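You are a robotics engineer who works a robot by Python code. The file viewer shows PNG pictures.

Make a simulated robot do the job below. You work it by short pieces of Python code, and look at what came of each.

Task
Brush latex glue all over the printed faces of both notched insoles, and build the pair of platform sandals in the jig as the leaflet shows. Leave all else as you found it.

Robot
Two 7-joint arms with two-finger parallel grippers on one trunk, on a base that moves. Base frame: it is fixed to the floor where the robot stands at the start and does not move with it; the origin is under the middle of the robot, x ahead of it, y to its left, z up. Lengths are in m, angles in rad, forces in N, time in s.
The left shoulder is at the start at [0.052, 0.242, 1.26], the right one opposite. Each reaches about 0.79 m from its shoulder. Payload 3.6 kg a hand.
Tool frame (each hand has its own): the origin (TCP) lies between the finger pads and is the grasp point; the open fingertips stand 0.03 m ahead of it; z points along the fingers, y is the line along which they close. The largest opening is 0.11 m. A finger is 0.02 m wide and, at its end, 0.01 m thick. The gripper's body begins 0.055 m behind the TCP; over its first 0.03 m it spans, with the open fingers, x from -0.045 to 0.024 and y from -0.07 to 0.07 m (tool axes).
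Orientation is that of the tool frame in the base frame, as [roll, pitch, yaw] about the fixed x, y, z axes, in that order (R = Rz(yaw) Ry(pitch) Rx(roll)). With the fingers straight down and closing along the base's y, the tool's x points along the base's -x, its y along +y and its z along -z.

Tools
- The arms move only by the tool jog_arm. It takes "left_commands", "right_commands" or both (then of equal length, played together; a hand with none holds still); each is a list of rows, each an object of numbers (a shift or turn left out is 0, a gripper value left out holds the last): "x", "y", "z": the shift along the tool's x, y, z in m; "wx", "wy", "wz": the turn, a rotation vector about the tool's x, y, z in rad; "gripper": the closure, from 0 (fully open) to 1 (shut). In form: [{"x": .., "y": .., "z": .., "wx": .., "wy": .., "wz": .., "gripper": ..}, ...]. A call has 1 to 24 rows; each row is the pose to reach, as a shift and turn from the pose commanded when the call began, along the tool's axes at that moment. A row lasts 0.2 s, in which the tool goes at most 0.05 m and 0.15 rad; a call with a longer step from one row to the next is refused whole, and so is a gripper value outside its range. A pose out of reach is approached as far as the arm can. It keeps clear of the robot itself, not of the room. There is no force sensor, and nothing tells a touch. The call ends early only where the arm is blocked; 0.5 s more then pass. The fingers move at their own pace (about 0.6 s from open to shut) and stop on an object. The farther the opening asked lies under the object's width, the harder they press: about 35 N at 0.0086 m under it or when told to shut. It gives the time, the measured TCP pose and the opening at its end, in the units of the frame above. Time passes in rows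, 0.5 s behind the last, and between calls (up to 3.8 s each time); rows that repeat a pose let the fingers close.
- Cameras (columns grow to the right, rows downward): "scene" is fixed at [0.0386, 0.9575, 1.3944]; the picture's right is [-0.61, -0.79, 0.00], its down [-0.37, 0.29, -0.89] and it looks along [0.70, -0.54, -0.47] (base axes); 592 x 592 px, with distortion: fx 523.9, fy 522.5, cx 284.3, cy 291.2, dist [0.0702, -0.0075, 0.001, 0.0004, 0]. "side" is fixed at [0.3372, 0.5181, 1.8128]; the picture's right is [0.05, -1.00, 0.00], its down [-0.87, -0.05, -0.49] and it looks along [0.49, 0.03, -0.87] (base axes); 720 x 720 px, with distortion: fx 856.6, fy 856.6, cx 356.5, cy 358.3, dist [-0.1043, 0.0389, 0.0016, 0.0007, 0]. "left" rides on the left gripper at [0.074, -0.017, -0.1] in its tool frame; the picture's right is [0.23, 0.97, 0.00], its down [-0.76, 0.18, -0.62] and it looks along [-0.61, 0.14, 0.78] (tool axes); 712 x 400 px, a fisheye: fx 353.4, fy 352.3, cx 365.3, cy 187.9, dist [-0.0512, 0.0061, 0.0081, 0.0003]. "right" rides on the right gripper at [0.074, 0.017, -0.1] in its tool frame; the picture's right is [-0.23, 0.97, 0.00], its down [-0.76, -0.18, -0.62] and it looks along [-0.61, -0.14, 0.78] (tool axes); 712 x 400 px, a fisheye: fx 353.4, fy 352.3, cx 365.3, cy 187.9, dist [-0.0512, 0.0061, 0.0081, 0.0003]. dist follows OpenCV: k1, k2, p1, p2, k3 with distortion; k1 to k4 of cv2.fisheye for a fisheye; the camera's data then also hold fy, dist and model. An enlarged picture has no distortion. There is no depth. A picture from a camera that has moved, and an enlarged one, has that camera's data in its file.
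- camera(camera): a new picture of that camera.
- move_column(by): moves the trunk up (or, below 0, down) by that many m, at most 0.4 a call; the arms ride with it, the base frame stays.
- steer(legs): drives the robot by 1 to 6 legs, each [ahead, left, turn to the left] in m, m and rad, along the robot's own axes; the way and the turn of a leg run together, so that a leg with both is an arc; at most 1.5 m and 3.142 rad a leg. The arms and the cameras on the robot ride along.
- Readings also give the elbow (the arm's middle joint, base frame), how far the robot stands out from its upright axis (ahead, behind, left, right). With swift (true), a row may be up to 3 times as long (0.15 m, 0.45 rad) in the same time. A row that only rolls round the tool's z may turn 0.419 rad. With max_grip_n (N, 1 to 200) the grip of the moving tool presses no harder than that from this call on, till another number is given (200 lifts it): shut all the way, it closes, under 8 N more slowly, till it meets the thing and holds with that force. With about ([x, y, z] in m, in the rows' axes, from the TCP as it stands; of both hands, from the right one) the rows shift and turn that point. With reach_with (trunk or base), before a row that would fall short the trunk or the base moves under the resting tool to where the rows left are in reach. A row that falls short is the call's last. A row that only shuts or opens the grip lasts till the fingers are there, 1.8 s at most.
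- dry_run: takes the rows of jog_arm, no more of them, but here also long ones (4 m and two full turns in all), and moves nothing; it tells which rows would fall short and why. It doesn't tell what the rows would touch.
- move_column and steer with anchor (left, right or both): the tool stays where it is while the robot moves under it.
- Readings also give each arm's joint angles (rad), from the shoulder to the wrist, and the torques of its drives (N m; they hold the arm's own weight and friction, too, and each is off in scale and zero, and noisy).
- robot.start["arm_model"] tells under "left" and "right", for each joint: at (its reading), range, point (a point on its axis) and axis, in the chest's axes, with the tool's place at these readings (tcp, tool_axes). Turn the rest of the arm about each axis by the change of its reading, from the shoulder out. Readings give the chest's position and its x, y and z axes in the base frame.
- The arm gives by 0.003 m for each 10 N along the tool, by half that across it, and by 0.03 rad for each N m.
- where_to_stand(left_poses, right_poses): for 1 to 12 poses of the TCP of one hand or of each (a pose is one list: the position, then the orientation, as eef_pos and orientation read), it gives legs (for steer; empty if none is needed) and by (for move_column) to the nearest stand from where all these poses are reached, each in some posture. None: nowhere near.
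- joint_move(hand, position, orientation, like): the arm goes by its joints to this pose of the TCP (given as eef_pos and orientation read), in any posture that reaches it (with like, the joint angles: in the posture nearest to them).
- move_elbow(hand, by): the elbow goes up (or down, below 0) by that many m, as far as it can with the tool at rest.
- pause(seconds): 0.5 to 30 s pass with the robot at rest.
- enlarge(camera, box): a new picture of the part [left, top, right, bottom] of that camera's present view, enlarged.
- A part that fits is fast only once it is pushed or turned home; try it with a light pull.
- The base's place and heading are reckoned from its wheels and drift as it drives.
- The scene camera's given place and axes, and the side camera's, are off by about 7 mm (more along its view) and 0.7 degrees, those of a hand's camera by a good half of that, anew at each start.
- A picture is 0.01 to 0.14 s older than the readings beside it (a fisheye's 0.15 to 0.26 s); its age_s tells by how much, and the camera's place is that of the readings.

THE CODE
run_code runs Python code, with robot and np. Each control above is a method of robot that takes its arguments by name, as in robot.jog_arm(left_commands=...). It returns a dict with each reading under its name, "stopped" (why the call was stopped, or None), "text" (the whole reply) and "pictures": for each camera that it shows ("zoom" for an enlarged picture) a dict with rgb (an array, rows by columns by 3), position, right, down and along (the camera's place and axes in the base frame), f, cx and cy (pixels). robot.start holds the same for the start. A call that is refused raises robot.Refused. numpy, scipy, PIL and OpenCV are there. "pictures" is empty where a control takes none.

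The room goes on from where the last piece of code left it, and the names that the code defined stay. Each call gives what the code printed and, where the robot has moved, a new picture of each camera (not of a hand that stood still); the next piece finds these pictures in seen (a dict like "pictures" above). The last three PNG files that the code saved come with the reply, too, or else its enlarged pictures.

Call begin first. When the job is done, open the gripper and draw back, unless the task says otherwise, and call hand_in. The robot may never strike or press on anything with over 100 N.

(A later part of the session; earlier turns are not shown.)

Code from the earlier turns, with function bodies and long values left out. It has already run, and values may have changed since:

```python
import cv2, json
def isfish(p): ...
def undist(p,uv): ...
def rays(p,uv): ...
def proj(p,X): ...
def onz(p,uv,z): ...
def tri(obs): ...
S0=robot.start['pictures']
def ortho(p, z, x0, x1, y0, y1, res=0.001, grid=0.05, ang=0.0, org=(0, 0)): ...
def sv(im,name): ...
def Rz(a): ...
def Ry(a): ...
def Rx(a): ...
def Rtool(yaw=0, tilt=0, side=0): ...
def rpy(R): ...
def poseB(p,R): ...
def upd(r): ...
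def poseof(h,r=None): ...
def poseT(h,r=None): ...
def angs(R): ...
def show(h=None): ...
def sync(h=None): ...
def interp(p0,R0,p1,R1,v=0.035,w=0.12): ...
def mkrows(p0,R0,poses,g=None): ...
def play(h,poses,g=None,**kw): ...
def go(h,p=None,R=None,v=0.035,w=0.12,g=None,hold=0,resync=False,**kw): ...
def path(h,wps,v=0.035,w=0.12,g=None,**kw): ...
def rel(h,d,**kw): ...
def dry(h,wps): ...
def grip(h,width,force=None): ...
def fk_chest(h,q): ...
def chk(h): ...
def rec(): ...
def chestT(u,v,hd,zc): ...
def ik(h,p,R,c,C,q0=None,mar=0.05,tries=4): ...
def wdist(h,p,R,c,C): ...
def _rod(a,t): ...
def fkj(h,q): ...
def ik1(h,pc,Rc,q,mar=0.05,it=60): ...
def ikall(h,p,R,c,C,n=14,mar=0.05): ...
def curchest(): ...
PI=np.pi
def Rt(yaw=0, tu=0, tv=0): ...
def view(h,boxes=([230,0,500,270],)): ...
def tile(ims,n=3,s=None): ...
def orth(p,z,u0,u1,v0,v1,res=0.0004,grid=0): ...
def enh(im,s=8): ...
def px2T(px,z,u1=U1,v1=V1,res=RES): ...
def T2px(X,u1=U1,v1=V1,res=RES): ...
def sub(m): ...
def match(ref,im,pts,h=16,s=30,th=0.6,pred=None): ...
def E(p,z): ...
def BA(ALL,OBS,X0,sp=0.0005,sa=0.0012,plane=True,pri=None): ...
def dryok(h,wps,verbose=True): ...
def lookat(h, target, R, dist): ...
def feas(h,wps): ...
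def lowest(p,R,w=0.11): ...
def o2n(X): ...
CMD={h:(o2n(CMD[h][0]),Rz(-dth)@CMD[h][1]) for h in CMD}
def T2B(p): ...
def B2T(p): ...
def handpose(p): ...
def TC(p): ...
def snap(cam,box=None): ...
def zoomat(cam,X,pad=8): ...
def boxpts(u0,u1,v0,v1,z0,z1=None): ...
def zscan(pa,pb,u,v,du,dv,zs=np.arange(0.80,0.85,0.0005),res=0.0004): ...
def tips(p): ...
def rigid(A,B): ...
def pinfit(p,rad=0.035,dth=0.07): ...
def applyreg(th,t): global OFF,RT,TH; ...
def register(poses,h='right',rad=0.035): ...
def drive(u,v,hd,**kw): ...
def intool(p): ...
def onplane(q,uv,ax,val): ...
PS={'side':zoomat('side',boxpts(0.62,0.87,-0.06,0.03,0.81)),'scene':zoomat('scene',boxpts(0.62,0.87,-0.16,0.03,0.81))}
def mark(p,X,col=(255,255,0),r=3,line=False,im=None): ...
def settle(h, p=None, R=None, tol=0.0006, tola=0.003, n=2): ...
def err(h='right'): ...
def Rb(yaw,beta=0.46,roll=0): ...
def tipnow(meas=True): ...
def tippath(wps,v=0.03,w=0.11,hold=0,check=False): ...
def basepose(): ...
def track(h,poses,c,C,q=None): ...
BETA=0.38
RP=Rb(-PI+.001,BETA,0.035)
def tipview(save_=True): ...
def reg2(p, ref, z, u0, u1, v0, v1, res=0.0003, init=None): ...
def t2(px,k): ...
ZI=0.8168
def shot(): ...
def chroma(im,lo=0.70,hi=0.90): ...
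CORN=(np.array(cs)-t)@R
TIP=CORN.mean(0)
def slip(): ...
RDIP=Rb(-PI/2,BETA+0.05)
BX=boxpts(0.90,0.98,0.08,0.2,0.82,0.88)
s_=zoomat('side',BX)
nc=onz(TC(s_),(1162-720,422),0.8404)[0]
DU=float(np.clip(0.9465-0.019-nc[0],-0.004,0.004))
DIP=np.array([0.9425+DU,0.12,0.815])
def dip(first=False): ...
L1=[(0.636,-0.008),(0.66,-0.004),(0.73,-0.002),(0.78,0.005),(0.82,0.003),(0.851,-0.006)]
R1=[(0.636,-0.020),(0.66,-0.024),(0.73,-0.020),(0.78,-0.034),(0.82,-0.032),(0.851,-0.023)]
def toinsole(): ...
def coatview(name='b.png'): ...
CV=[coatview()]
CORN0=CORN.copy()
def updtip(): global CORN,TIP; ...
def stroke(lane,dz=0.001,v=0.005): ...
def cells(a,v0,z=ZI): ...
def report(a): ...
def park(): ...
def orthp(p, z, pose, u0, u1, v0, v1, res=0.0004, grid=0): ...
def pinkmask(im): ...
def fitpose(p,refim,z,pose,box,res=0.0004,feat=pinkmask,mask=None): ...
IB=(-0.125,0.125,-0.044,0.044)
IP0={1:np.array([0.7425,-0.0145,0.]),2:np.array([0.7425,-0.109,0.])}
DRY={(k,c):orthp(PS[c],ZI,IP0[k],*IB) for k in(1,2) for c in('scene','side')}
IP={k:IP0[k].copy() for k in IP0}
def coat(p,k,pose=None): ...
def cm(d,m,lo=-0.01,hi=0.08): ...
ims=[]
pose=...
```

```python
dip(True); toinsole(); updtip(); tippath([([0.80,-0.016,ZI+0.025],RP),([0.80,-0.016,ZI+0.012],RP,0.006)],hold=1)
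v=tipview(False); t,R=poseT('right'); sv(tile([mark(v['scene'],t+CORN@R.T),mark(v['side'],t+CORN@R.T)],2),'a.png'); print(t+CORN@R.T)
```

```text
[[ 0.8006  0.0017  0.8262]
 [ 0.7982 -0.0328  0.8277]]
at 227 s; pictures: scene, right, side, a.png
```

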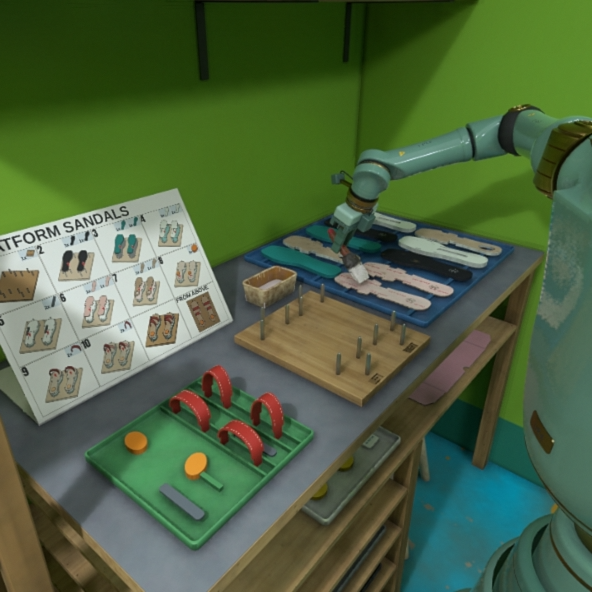

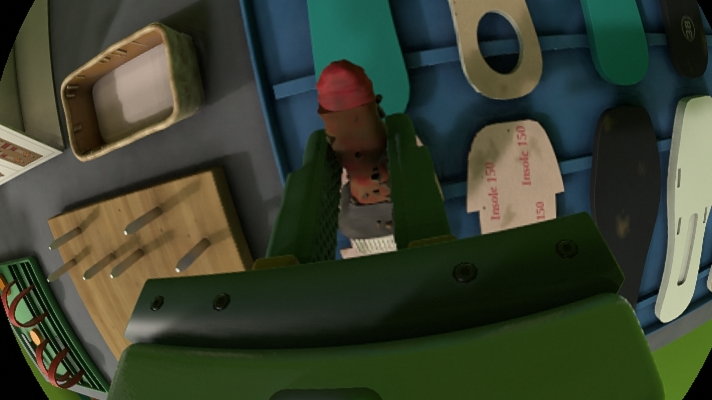

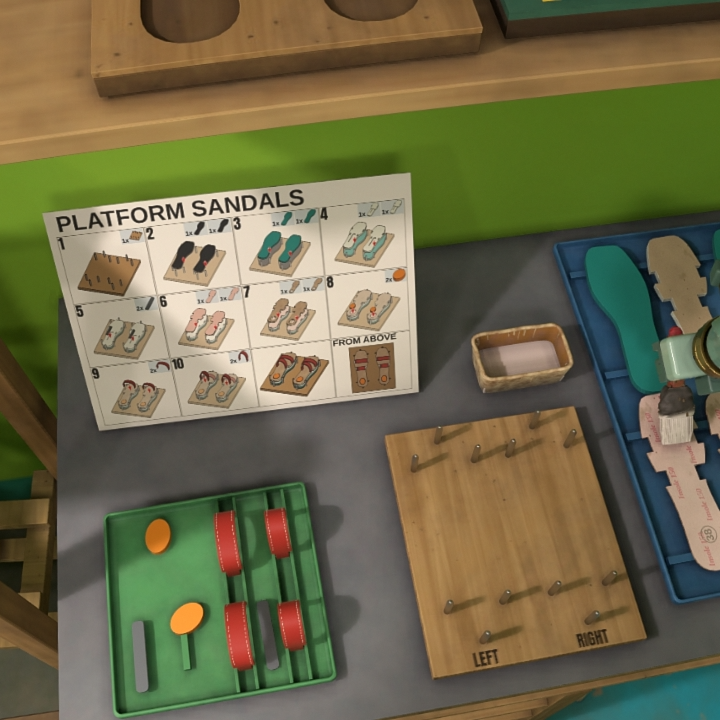

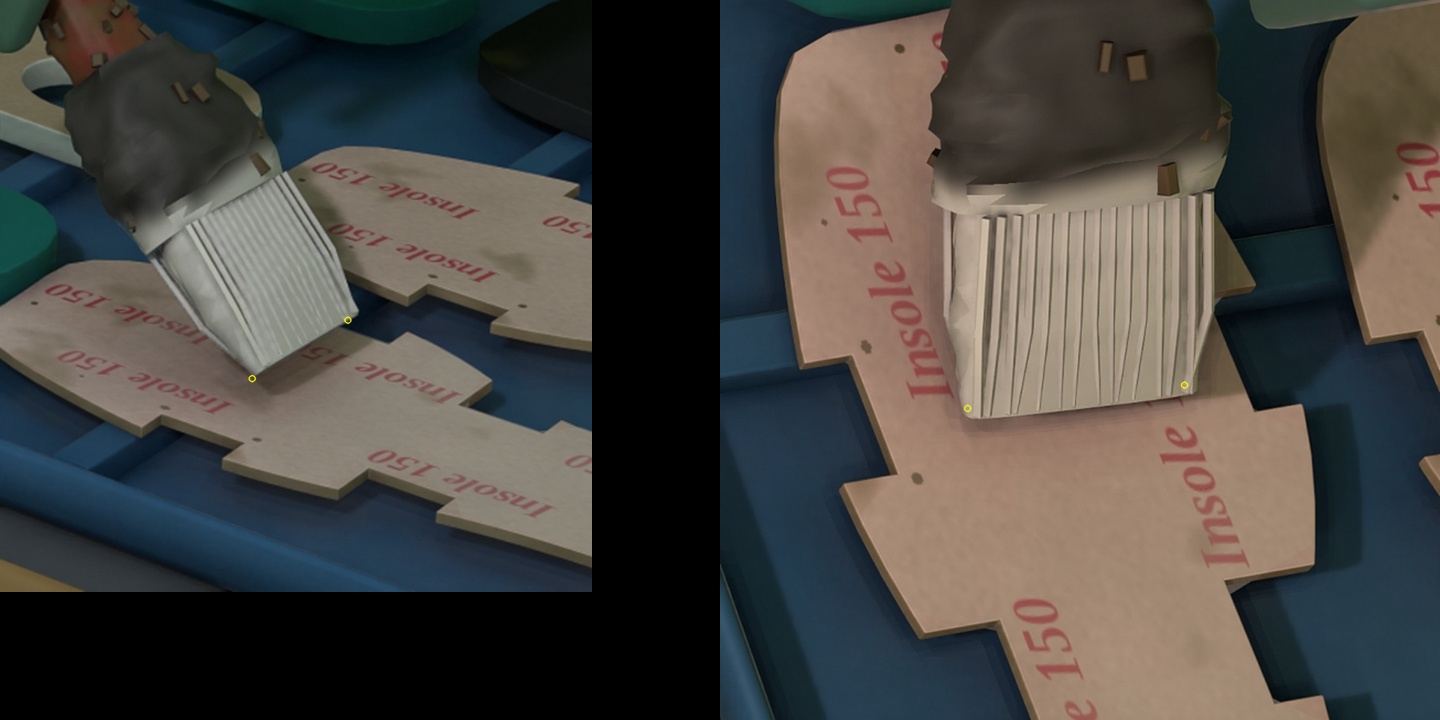

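```python
cs=[]
for a,b in [((972-720,418),(258,372)),((1193-720,393),(357,314))]:
    X_,e=tri([(TC(v['side']),a),(TC(v['scene']),b)]); print(X_,e,R.T@(X_-t)); cs.append(X_)
CORN0=CORN=(np.array(cs)-t)@R; TIP=CORN.mean(0); HREF=v['hand']
d=RP@(CORN[0]-CORN[1]); print(d); RP=Rx(-d[2]/d[1])@RP; print(RP@(CORN[0]-CORN[1]))
def lane(k,pts): return [tuple(IP[k][:2]+Rz(IP[k][2])[:2,:2]@p) for p in pts]
def stroke(ln,dz=0.0012,v=0.005):
    u0,v0=ln[0]; updtip()
    tippath([([u0,v0,ZI+0.022],RP,0.035),([u0,v0,ZI+0.008],RP,0.01),([u0,v0,ZI+dz+0.0005],RP,0.003)],check=True)
    log=[]
    for u_,v_ in ln[1:]:
        tippath([([u_,v_,ZI+dz],RP,v)]); z_=tipnow()[2]; log.append((round(u_,3),round(float(z_-ZI)*1000,1),updtip()[0]))
    tippath([([ln[-1][0],ln[-1][1],ZI+0.022],RP,0.008)])
    print('stroke',log,TIP)
stroke(lane(1,[(0.062,-0.014),(0.085,-0.013),(0.111,-0.007)]))
stroke(lane(1,[(0.018,0.014),(0.045,0.012),(0.08,0.015),(0.111,0.005)]))
park()
def coatrep():
    a=zoomat('scene',boxpts(0.62,0.88,-0.155,0.03,ZI)); b=zoomat('side',boxpts(0.62,0.88,-0.055,0.02,ZI)); CV.append((a,b))
    ims=[]
    for k in (1,2):
        IP[k]=fitpose(a,DRY[k,'scene'],ZI,IP[k],IB); print(k,IP[k])
    ims=[chroma(orthp(b,ZI,IP[1],*IB),0.76,0.89)]+[chroma(orthp(a,ZI,IP[k],*IB),0.90,1.0) for k in(1,2)]+[cm(*coat(a,k,IP[k])[1:],-0.01,0.07) for k in(1,2)]
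    sv(np.hstack(ims),'a.png')
coatrep()
```

```text
[0.7981 0.0029 0.8289] [0.00031189344158410965, 0.0003118934415839997] [-0.0932 -0.0258  0.0517]
[ 0.7958 -0.0326  0.83  ] [1.4922775883742277e-05, 1.4922775883886933e-05] [-0.0952  0.0097  0.051 ]
[ 0.0021  0.0355 -0.0011]
[0.0021 0.0355 0.    ]
stroke [(np.float64(0.84), 1.5, 5.9), (np.float64(0.865), 1.7, 6.2)] [-0.0944 -0.008   0.0508]
stroke [(np.float64(0.799), 0.8, 10.4), (np.float64(0.834), 0.6, 15.0), (np.float64(0.865), 1.2, 15.0)] [-0.0946 -0.008   0.0501]
1 [ 0.7548 -0.0169 -0.0028]
2 [ 0.7424 -0.1089  0.0007]
at 245 s; pictures: scene, right, side, a.png
```

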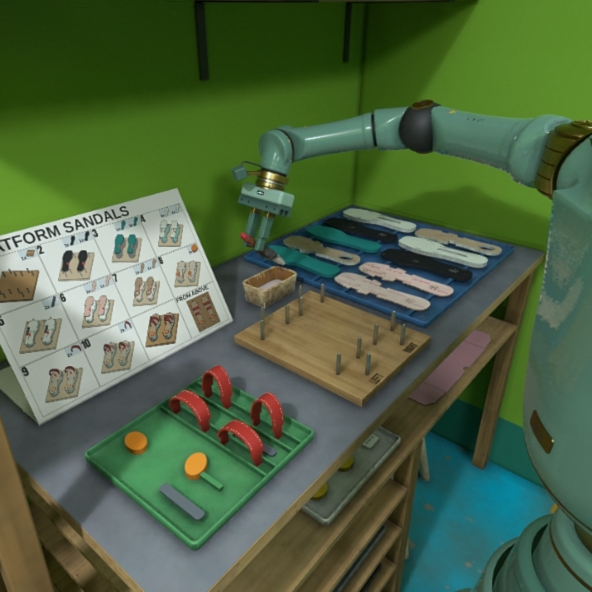

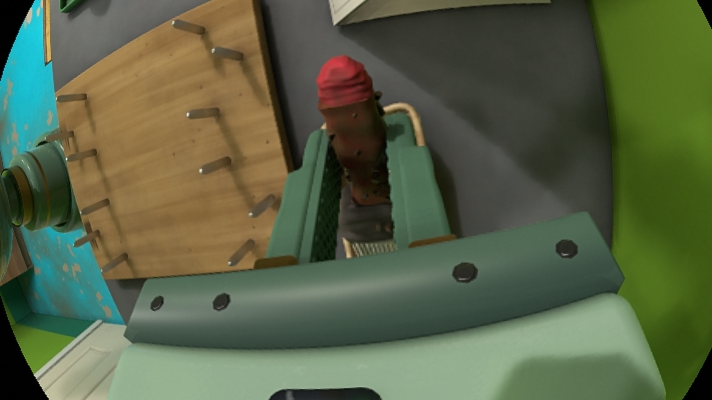

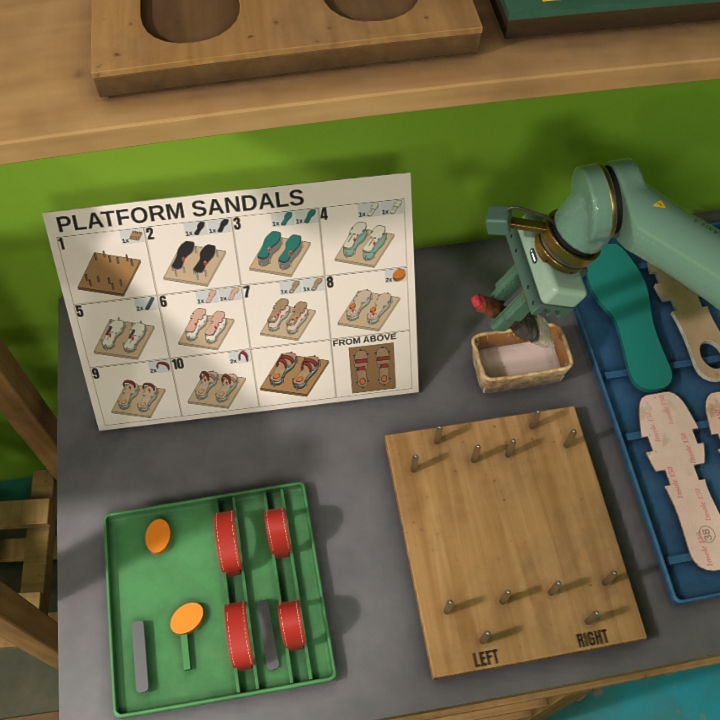

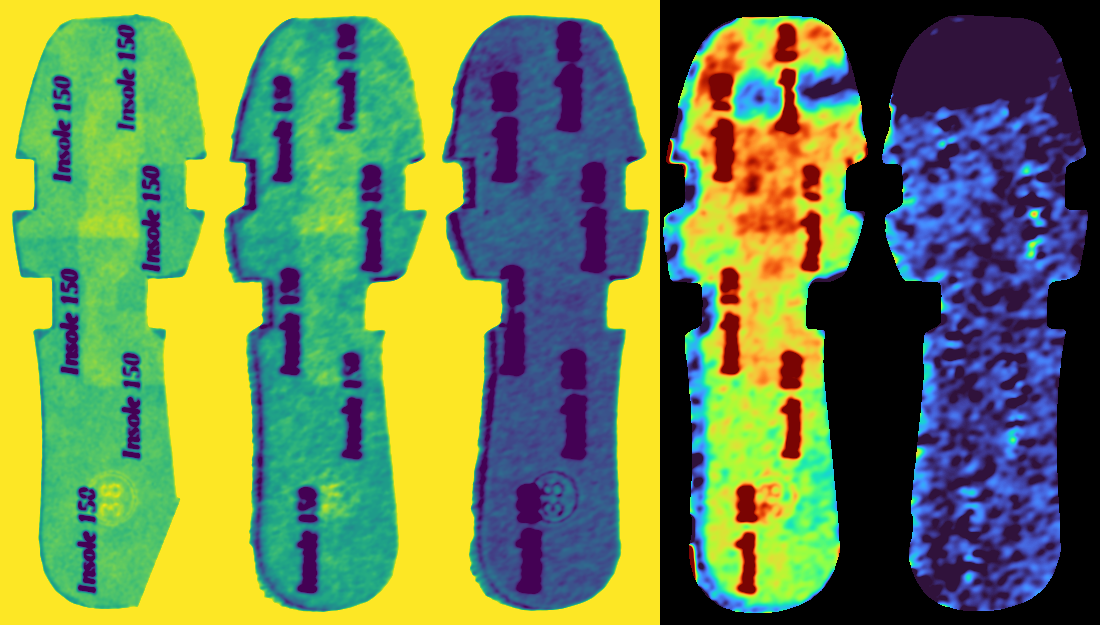

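```python
RP=Ry(-0.06)@RP; print(RP@(TIP-[0,0,0.0185]))
RDIP=Rb(-PI/2,BETA+0.12)
LL2=[(-0.108,0.004),(-0.085,0.007),(-0.03,0.001),(-0.005,-0.003),(0.018,-0.002),(0.03,0.010),(0.065,0.011),(0.085,0.012),(0.111,0.005)]
RL2=[(-0.108,-0.005),(-0.085,-0.008),(-0.03,-0.007),(-0.005,-0.005),(0.018,-0.005),(0.03,-0.011),(0.065,-0.011),(0.085,-0.012),(0.111,-0.005)]
def toins(k):
    tippath([([0.87,0.01,0.875],RP)]+([([0.83,-0.03,0.86],RP),([0.80,-0.109,0.85],RP)] if k==2 else []),check=True)
def back(k):
    if k==2: tippath([([0.83,-0.03,0.86],RP)])
    park()
dip(True); toins(2); stroke(lane(2,LL2),dz=0.0015); back(2); coatrep()
```

```text
[-0.0721  0.0078 -0.0689]
stroke [(np.float64(0.657), 1.3, 16.9), (np.float64(0.712), 0.9, 19.7), (np.float64(0.737), 1.0, 20.7), (np.float64(0.76), 1.8, 20.7), (np.float64(0.772), 1.6, 20.7), (np.float64(0.807), 2.6, 20.8), (np.float64(0.827), 1.0, 20.8), (np.float64(0.853), 0.2, 20.8)] [-0.0948 -0.008   0.0496]
1 [ 0.7548 -0.0169 -0.003 ]
2 [ 0.7424 -0.1087  0.0003]
at 276 s; pictures: scene, right, side, a.png
```

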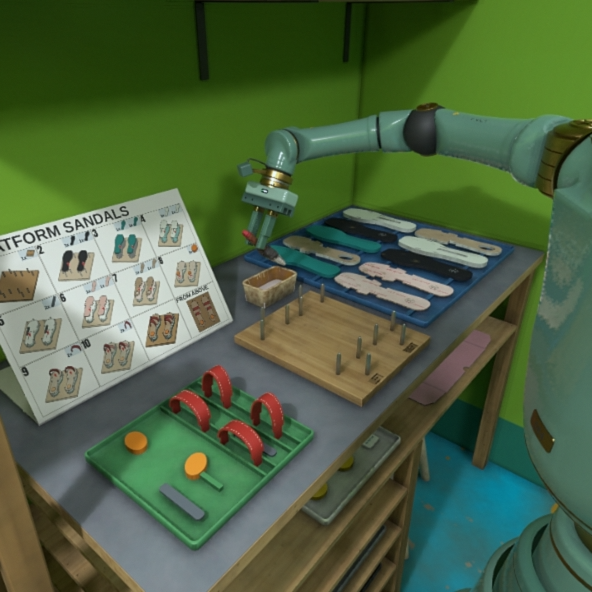

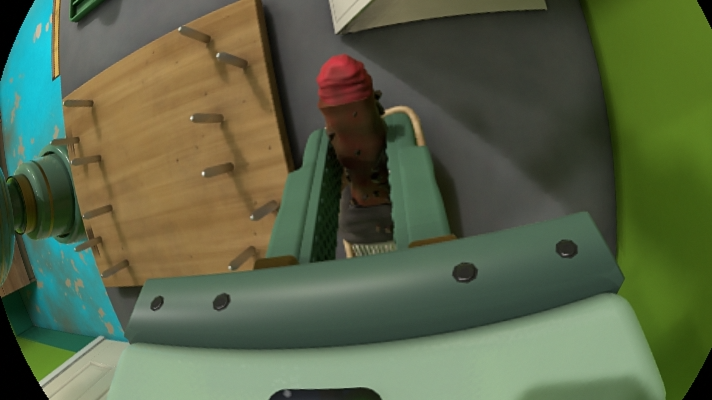

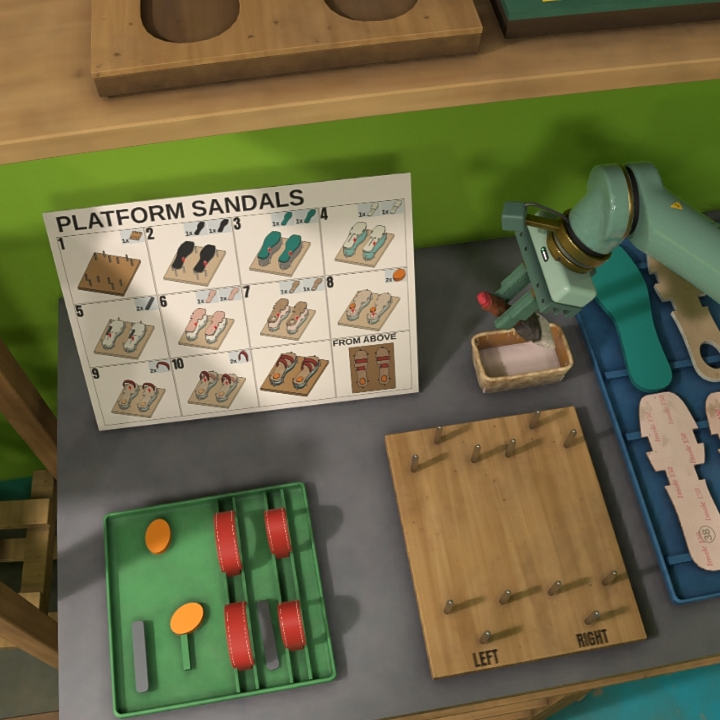

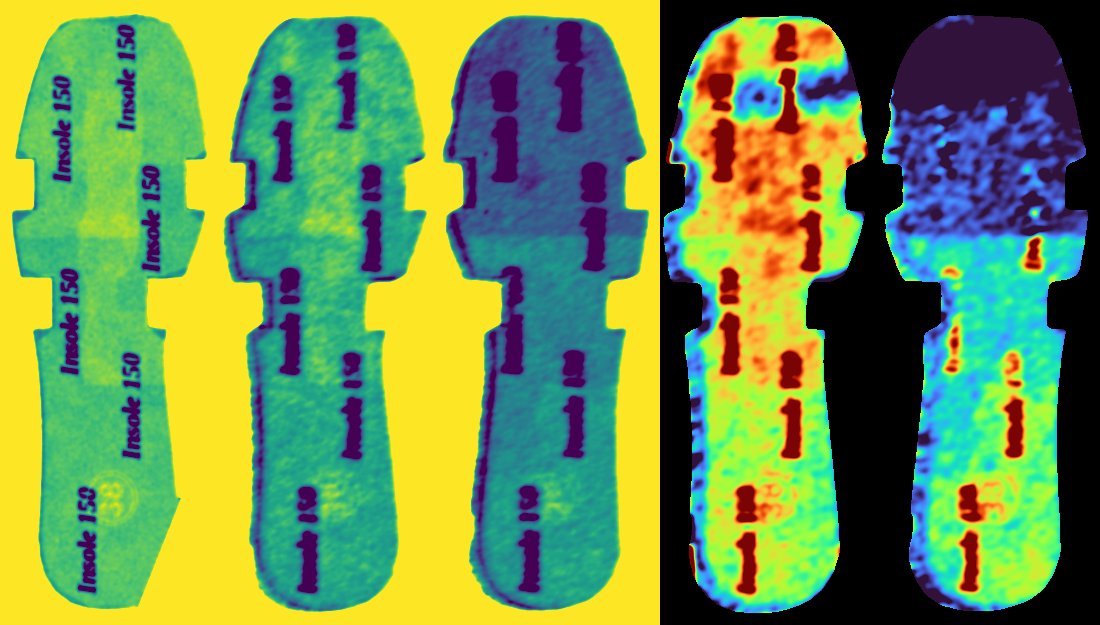

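```python
def updtip():
    global CORN,TIP
    x,y,c=slip()
    if c>0.55:
        a=y*0.0018; piv=np.array([0,0,0.0185])
        CORN=(CORN0-piv)@Ry(-a).T+piv; TIP=CORN.mean(0)
    return y,c
def stroke(ln,dz=0.002,v=0.006,every=2):
    u0,v0=ln[0]; updtip()
    tippath([([u0,v0,ZI+0.022],RP,0.035),([u0,v0,ZI+0.008],RP,0.01),([u0,v0,ZI+dz+0.0005],RP,0.003)],check=True)
    log=[]
    for i in range(1,len(ln),every):
        tippath([([u_,v_,ZI+dz],RP,v) for u_,v_ in ln[i:i+every]]); tp=tipnow(); log.append((round(float(tp[0]),3),round(float(tp[2]-ZI)*1000,1),updtip()))
    tippath([([ln[-1][0],ln[-1][1],ZI+0.022],RP,0.008)])
    print('stroke',log,TIP)
print(updtip(),TIP)
dip(True); toins(2); stroke(lane(2,LL2[4:])); stroke(lane(2,RL2)); back(2); coatrep()
```

```text
(54.0, -1) [-0.0948 -0.008   0.0496]
stroke [(0.805, 2.8, (25.3, 0.66)), (0.852, 2.9, (25.7, 0.67))] [-0.0956 -0.008   0.0469]
stroke [(0.712, 2.2, (26.1, 0.61)), (0.759, 1.6, (29.0, 0.64)), (0.804, 1.7, (29.9, 0.66)), (0.852, 2.0, (30.0, 0.67))] [-0.0958 -0.008   0.0462]
1 [ 0.7548 -0.0169 -0.003 ]
2 [ 0.7434 -0.1087 -0.0009]
at 311 s; pictures: scene, right, side, a.png
```

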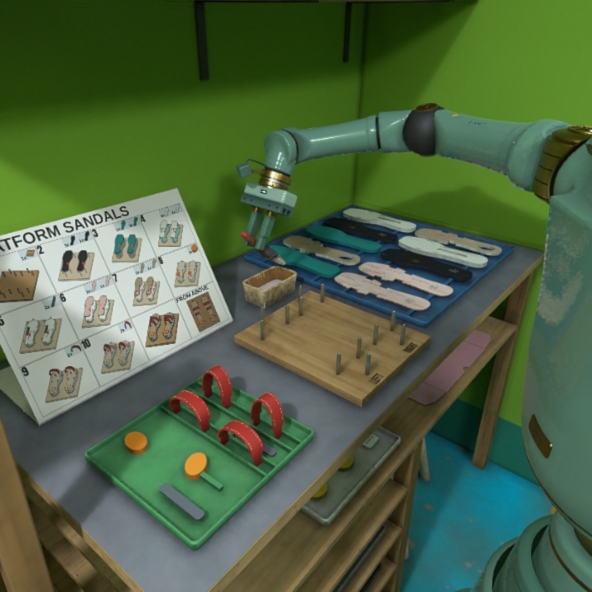

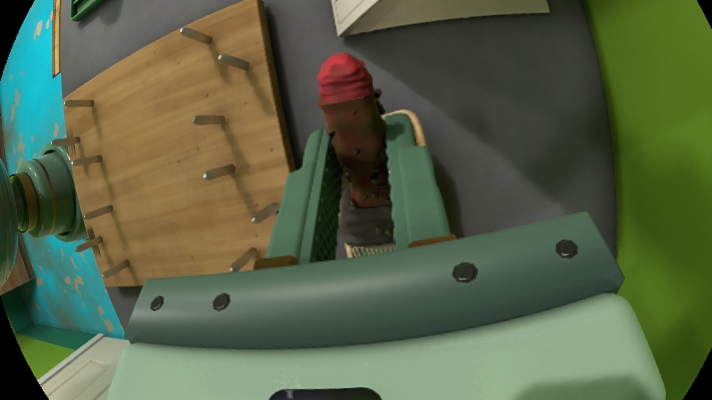

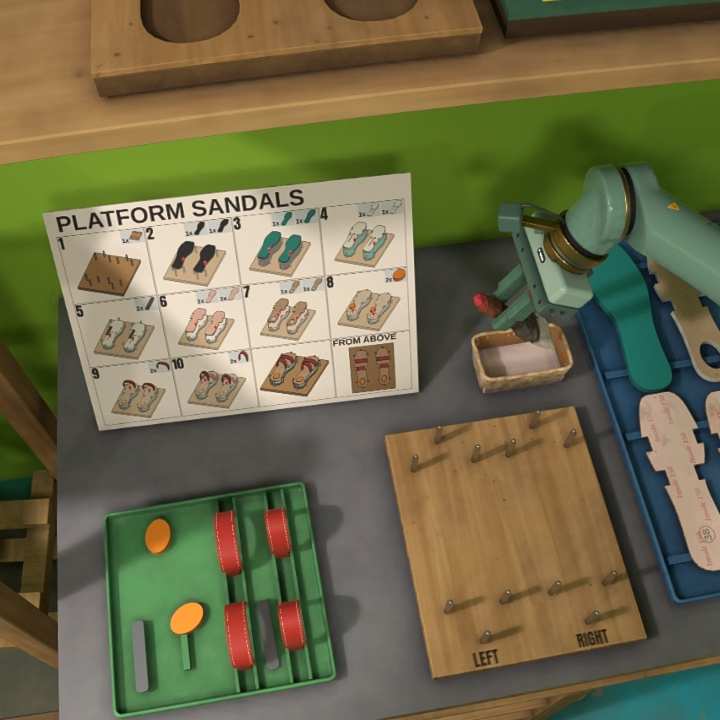

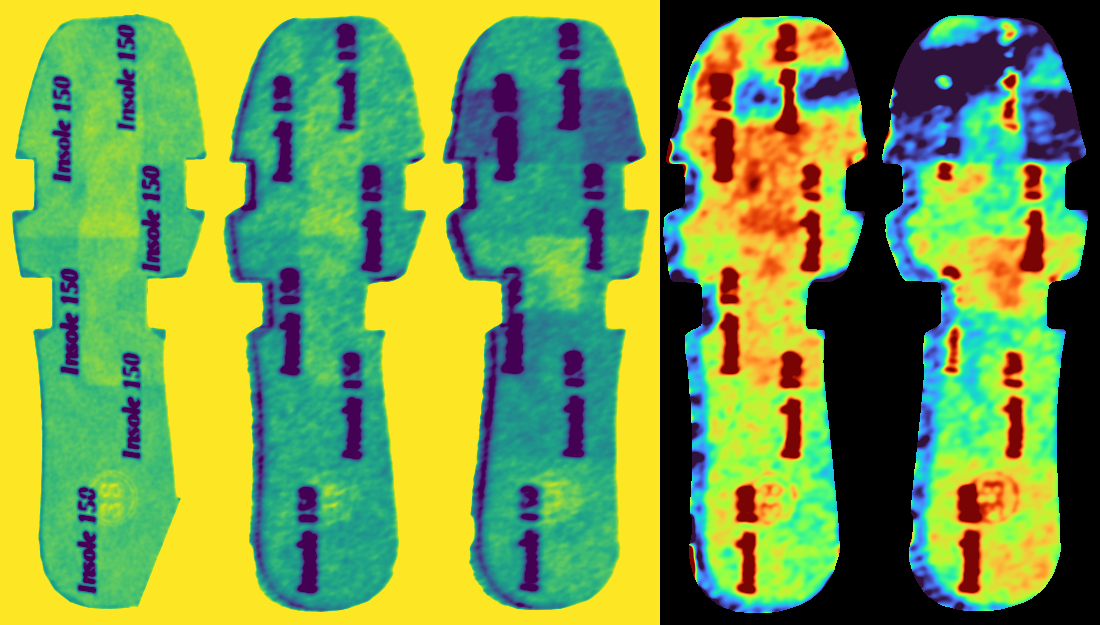

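```python
DRY2=orthp(CV[0][0],ZI,IP0[2],*IB); DRY[2,'scene']=DRY2
def cellmask(k):
    ref=DRY[k,'scene']; m=cv2.erode((pinkmask(ref)>0.6).astype(np.uint8),np.ones((9,9)))
    m[:,:-22]&=m[:,:-22]; m[:,22:]&=m[:,:-22].copy()
    f=cv2.GaussianBlur(DRY2.astype(np.float32),(0,0),1.5); txt=(f[:,:,1]/(f[:,:,0]+1)<0.895)|((f[:,:,0]<np.median(f[:,:,0][m>0])*0.72)&(pinkmask(DRY2)>0.5))
    f1=cv2.GaussianBlur(ref.astype(np.float32),(0,0),1.5); txt|=(f1[:,:,1]/(f1[:,:,0]+1)<0.895)
    return (m>0)&~(cv2.dilate(txt.astype(np.uint8),np.ones((7,7)))>0)
CM={k:cellmask(k) for k in(1,2)}
def levels(a):
    out=[]
    for k in(1,2):
        im=orthp(a,ZI,IP[k],*IB).astype(float); o=np.full((8,3),np.nan)
        for i in range(8):
            for j,(c0,c1) in enumerate([(0,75),(81,139),(145,220)]):
                r0=int(16+i*74)+4; m=np.zeros(CM[k].shape,bool); m[r0:r0+66,c0:c1]=True; m&=CM[k]
                if m.sum()>40: o[i,j]=im[:,:,1][m].sum()/im[:,:,0][m].sum()*1000-925
        out.append(o)
    print(np.round(np.hstack([out[0],np.full((8,1),np.inf),out[1]]))); return out
_=levels(CV[-1][0])
sv(np.hstack([orthp(CV[-1][0],ZI,IP[k],*IB)*CM[k][:,:,None] for k in(1,2)]).astype(np.uint8),'a.png')
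```

```text
[[43. 35. 41. inf 34. 35. 34.]
 [39. 48. 42. inf  2. 24.  4.]
 [39. 50. 31. inf 34. 32. 28.]
 [32. 42. 32. inf 39. 49. 38.]
 [32. 42. 41. inf nan 23. 28.]
 [36. 35. 32. inf 27. 27. 28.]
 [38. 37. 33. inf 38. 44. 39.]
 [34. 34. 34. inf 36. 41. 43.]]
at 311 s; pictures: a.png
```

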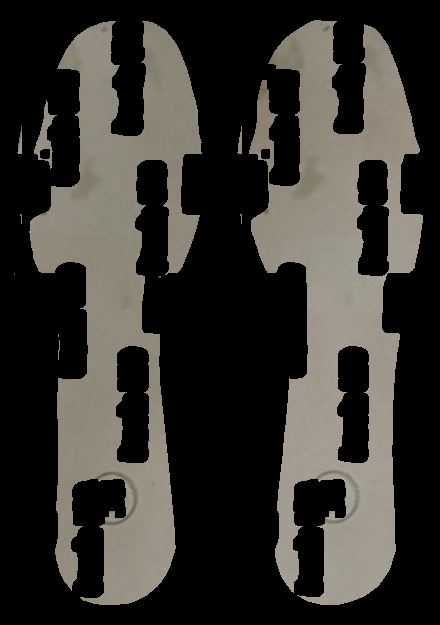

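```python
def rehref():
    global HREF,CORN0
    updtip(); HREF=snap('right',[310,170,430,290]); CORN0=CORN.copy()
dip(True); toins(2); rehref()
stroke(lane(2,[(0.05,0.012),(0.066,0.013),(0.09,0.013),(0.108,0.007)]),dz=0.001,v=0.005)
stroke(lane(2,[(0.05,-0.012),(0.066,-0.013),(0.09,-0.013),(0.108,-0.007)]),dz=0.001,v=0.005)
back(2); dip(True); toins(2)
stroke(lane(2,[(-0.07,0.0),(-0.04,-0.002),(-0.01,-0.004),(0.018,-0.004),(0.05,0.0)]),dz=0.001,v=0.005)
back(2); coatrep(); _=levels(CV[-1][0])
```

```text
stroke [(0.831, 1.7, (0.0, 1.0)), (0.85, 0.9, (0.3, 0.99))] [-0.0959 -0.008   0.0458]
stroke [(0.831, 1.6, (2.5, 0.99)), (0.85, 0.9, (2.8, 0.99))] [-0.0961 -0.008   0.0454]
stroke [(0.732, 0.7, (9.6, 0.97)), (0.791, -1.2, (13.6, 0.97))] [-0.0966 -0.008   0.0435]
1 [ 0.7548 -0.0169 -0.003 ]
2 [ 0.7443 -0.109  -0.0014]
[[46. 35. 42. inf 47. 51. 45.]
 [37. 48. 42. inf 26. 42. 42.]
 [37. 50. 31. inf 34. 40. 37.]
 [31. 41. 29. inf 48. 52. 38.]
 [35. 42. 42. inf nan 38. 38.]
 [35. 35. 33. inf 35. 42. 38.]
 [37. 38. 32. inf 37. 50. 38.]
 [35. 34. 33. inf 37. 41. 42.]]
at 363 s; pictures: scene, side, a.png
```

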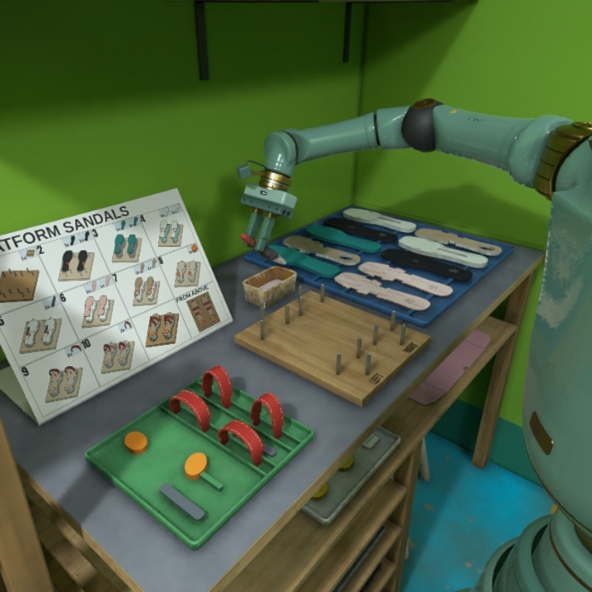

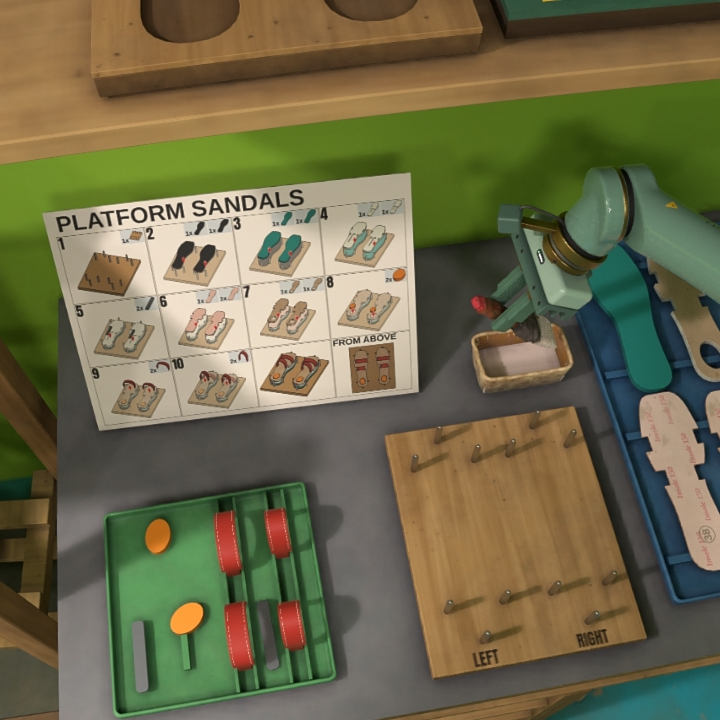

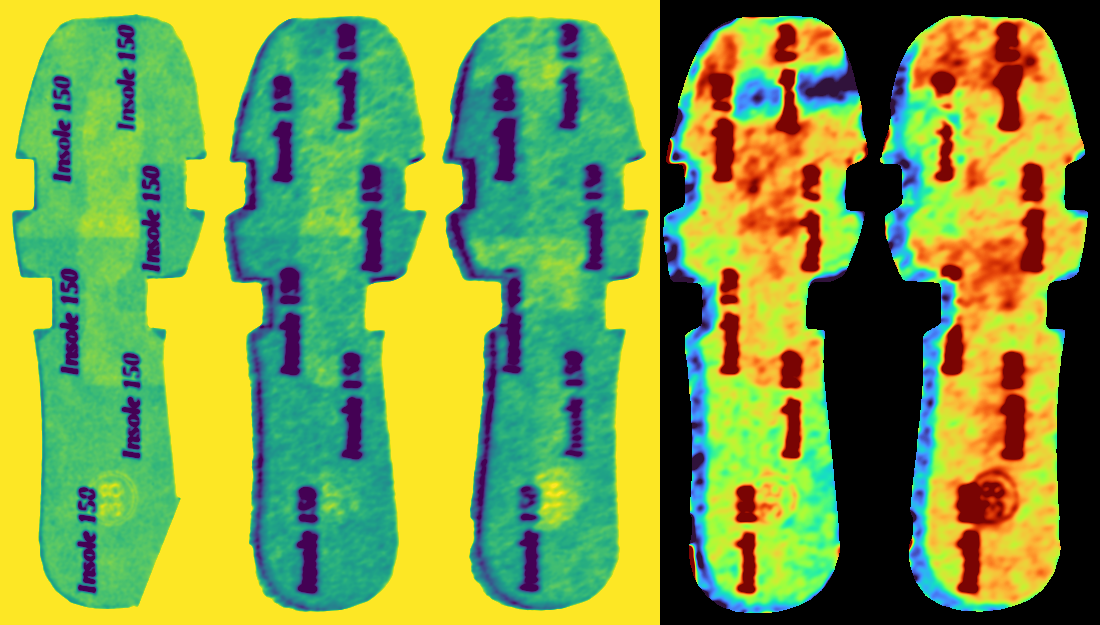

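```python
RP=Ry(-0.09)@RP; RDIP=Rb(-PI/2,BETA+0.2)
mir=lambda L:[(a,-b) for a,b in L]
LL1=mir(RL2); RL1=mir(LL2)
dip(True); toins(1); rehref(); stroke(lane(1,RL1),dz=0.0015,v=0.004); back(1)
dip(True); toins(1); rehref(); stroke(lane(1,LL1),dz=0.0015,v=0.004); back(1); coatrep(); _=levels(CV[-1][0])
```

```text
stroke [(0.723, -0.1, (2.5, 0.91)), (0.772, -0.7, (3.0, 0.98)), (0.818, 0.3, (3.5, 0.98)), (0.865, 0.9, (3.6, 0.99))] [-0.0968 -0.008   0.0425]
stroke [(0.723, 2.0, (0.4, 0.92)), (0.772, 1.3, (0.5, 0.97)), (0.819, 1.3, (0.9, 0.99)), (0.865, 2.5, (1.0, 1.0))] [-0.097  -0.008   0.0419]
1 [ 0.7547 -0.0167 -0.0031]
2 [ 0.7443 -0.1092 -0.0014]
[[45. 35. 42. inf 46. 51. 44.]
 [37. 48. 43. inf 27. 42. 41.]
 [38. 51. 32. inf 34. 40. 37.]
 [41. 44. 42. inf 49. 52. 38.]
 [34. 42. 43. inf nan 37. 36.]
 [36. 42. 42. inf 37. 42. 38.]
 [47. 47. 41. inf 38. 51. 39.]
 [34. 35. 44. inf 37. 41. 42.]]
at 422 s; pictures: scene, right, side, a.png
```

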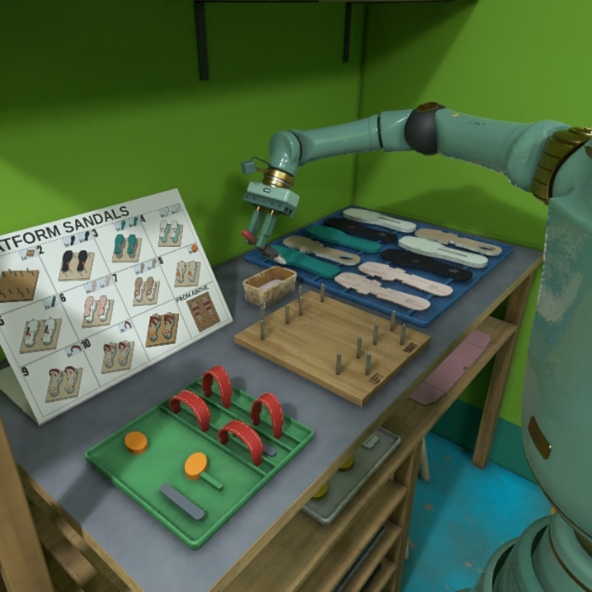

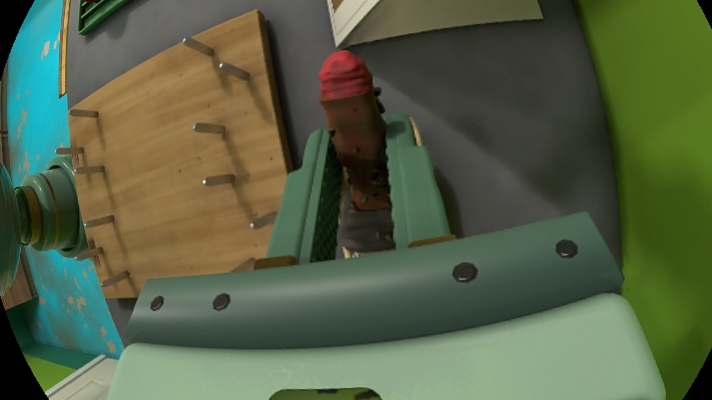

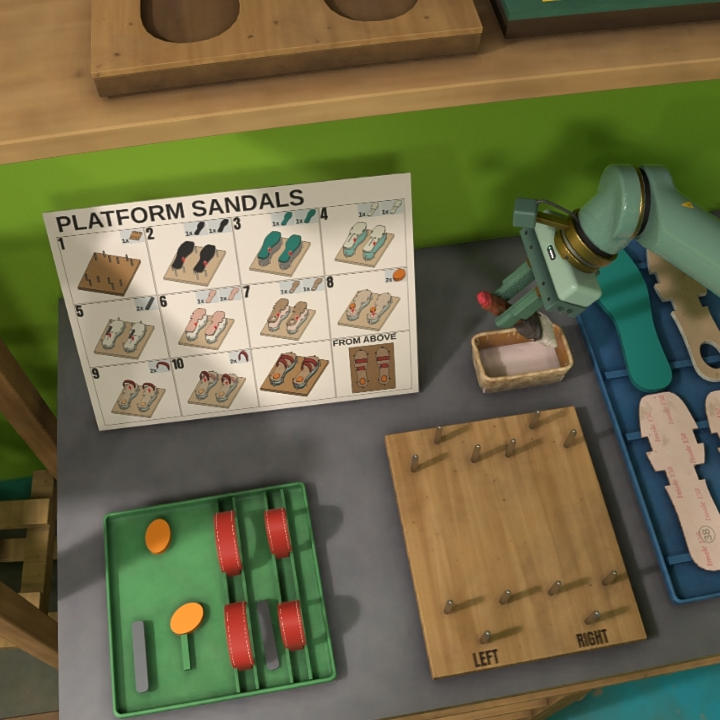

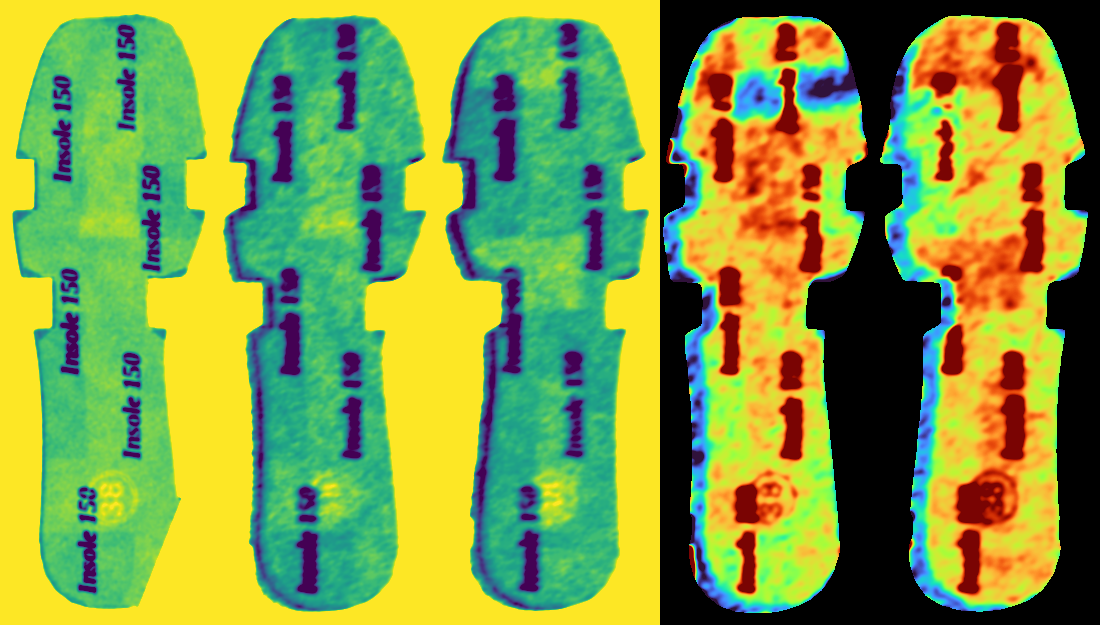

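```python
t,R=poseT('right'); BX=tipnow()+boxpts(-0.03,0.03,-0.02,0.04,-0.01,0.03)
v={'scene':zoomat('scene',BX),'side':zoomat('side',BX)}; t0_,R0_=t,R
sv(tile([mark(v['scene'],t+CORN@R.T),mark(v['side'],t+CORN@R.T)],2),'a.png')
tippath([([DIP[0],0.12,0.84],RDIP,0.015),(DIP,RDIP,0.008)],hold=4); print(tipnow())
t,R=poseT('right'); BX=boxpts(0.91,0.98,0.09,0.16,0.81,0.85)
w={'scene':zoomat('scene',BX),'side':zoomat('side',BX)}
sv(tile([mark(w['scene'],t+CORN@R.T),mark(w['side'],t+CORN@R.T)],2),'b.png')
```

```text
[0.9429 0.1194 0.8152]
at 425 s; pictures: scene, right, side, a.png, b.png
```

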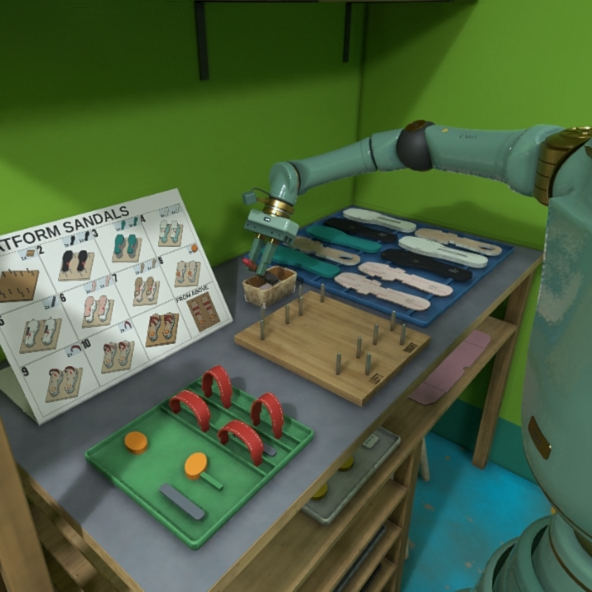

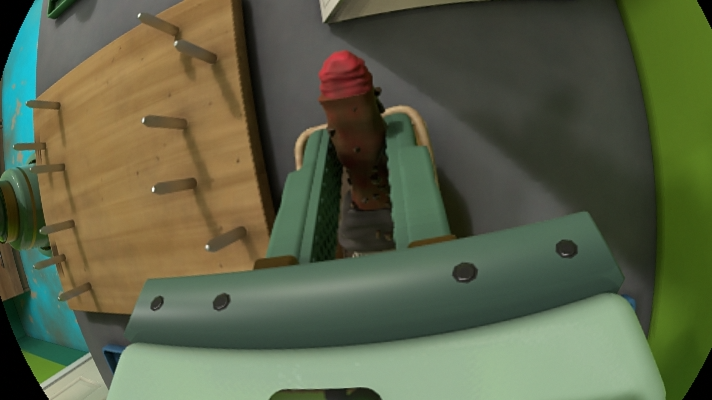

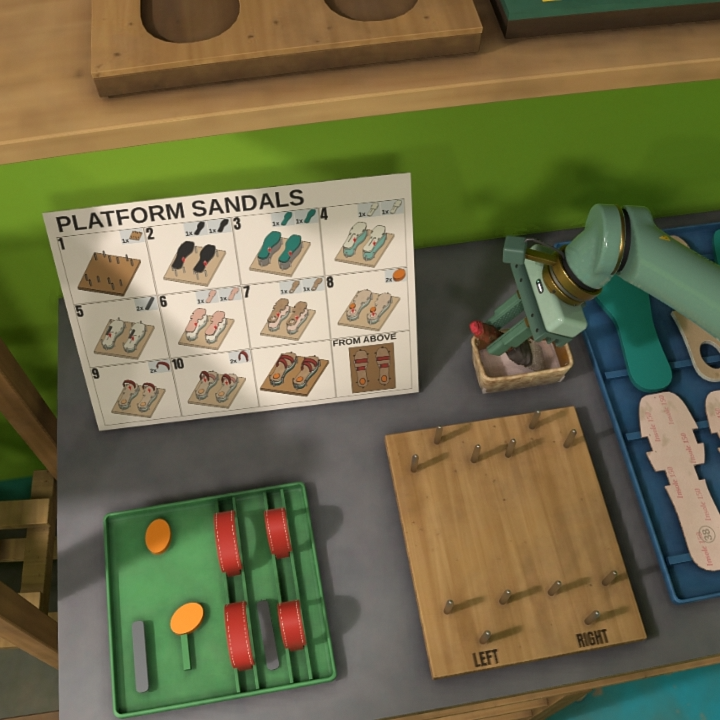

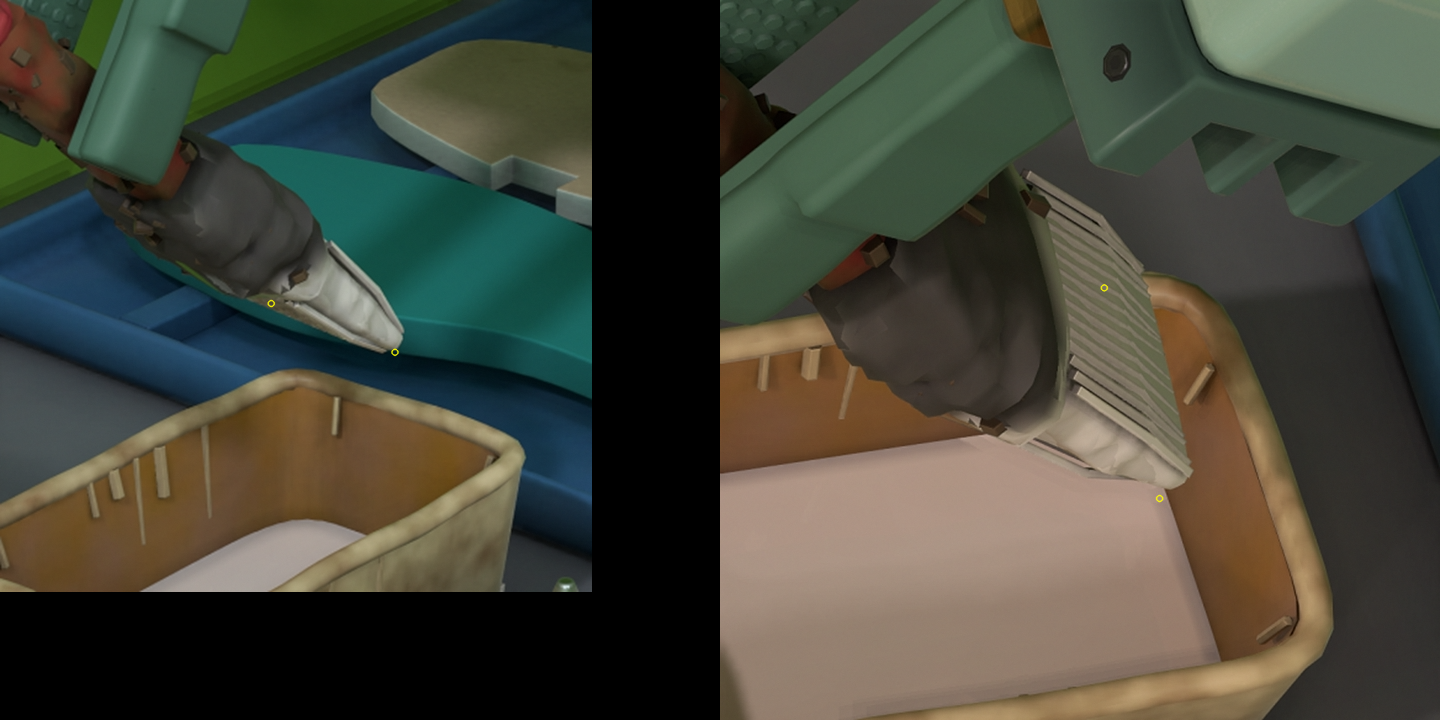

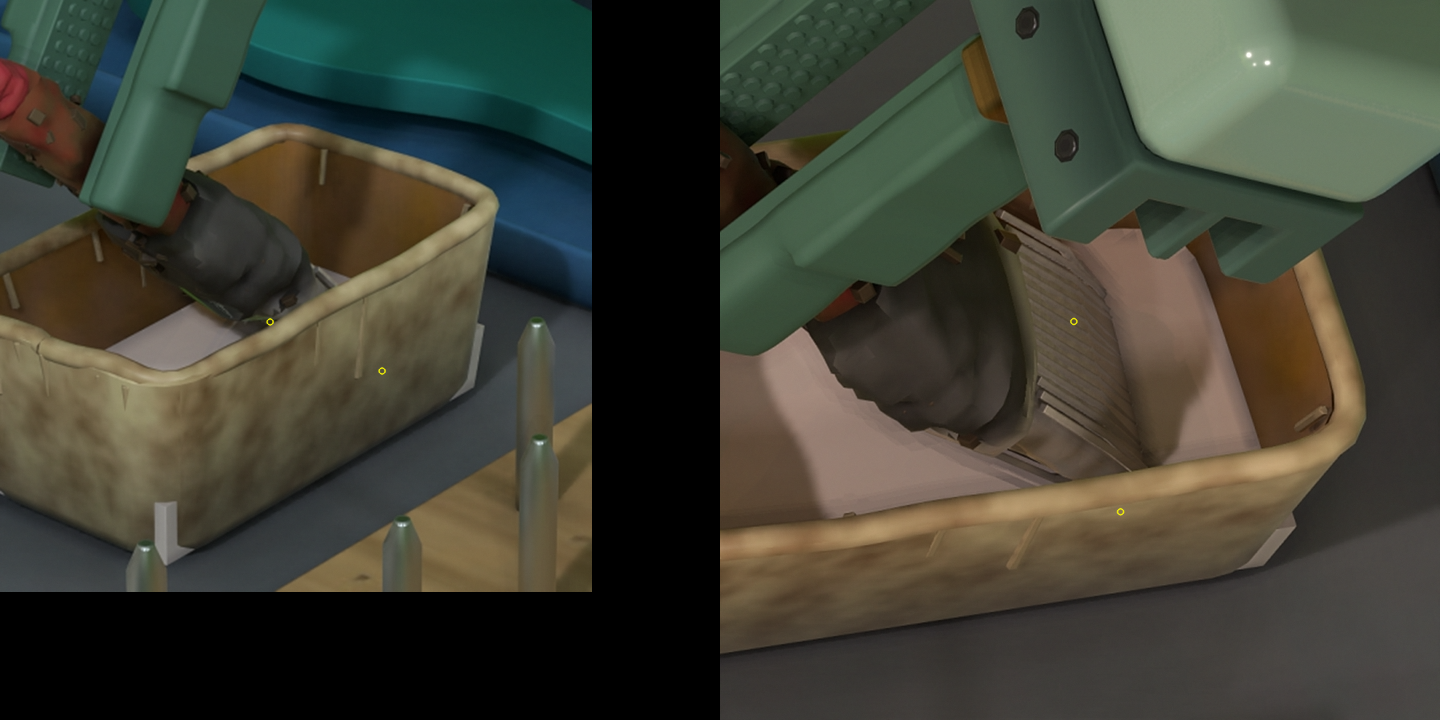

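```python
X_,e=tri([(TC(v['side']),(1184-720,478)),(TC(v['scene']),(397,343))]); print(X_,e,R0_.T@(X_-t0_),CORN[0],X_-(t0_+R0_@CORN[0]))
CORN0=CORN0+R0_.T@[0,0,0.0018]; CORN=CORN+R0_.T@[0,0,0.0018]; TIP=CORN.mean(0)
DIP[2]=0.8145
tippath([(DIP,RDIP,0.003)],hold=6); tippath([([DIP[0],0.12,0.845],RDIP,0.006)],hold=5); tippath([([DIP[0],0.12,0.88],RDIP,0.015)])
toins(2); rehref(); stroke(lane(2,LL2),dz=0.0015,v=0.004); back(2)
dip(True); toins(1); rehref(); stroke(lane(1,RL1),dz=0.0015,v=0.004); back(1); coatrep(); _=levels(CV[-1][0])
```

```text
[0.9301 0.1151 0.8799] [0.00010292694263171419, 0.00010292694263164232] [-0.1002 -0.0228  0.0403] [-0.096  -0.0258  0.0423] [ 0.003  -0.0046 -0.0006]
stroke [(0.713, 1.0, (7.0, 0.94)), (0.76, 0.0, (11.8, 0.96)), (0.808, 1.7, (12.3, 0.97)), (0.854, 0.6, (12.3, 0.97))] [-0.0965 -0.008   0.0378]
stroke [(0.726, 2.2, (-0.0, 0.94)), (0.77, 1.6, (0.1, 0.98)), (0.82, 0.7, (0.2, 0.99)), (0.866, 0.8, (0.2, 1.0))] [-0.0966 -0.008   0.0373]
1 [ 0.7547 -0.0167 -0.0033]
2 [ 0.7455 -0.109  -0.0029]
[[46. 36. 42. inf 44. 52. 44.]
 [37. 48. 43. inf 26. 42. 41.]
 [39. 50. 32. inf 32. 42. 37.]
 [41. 45. 40. inf 48. 87. 48.]
 [33. 41. 41. inf nan 42. 46.]
 [36. 43. 42. inf 36. 42. 47.]
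 [55. 57. 52. inf 39. 53. 49.]
 [33. 43. 43. inf 45. 51. 54.]]
at 488 s; pictures: scene, right, side, a.png
```

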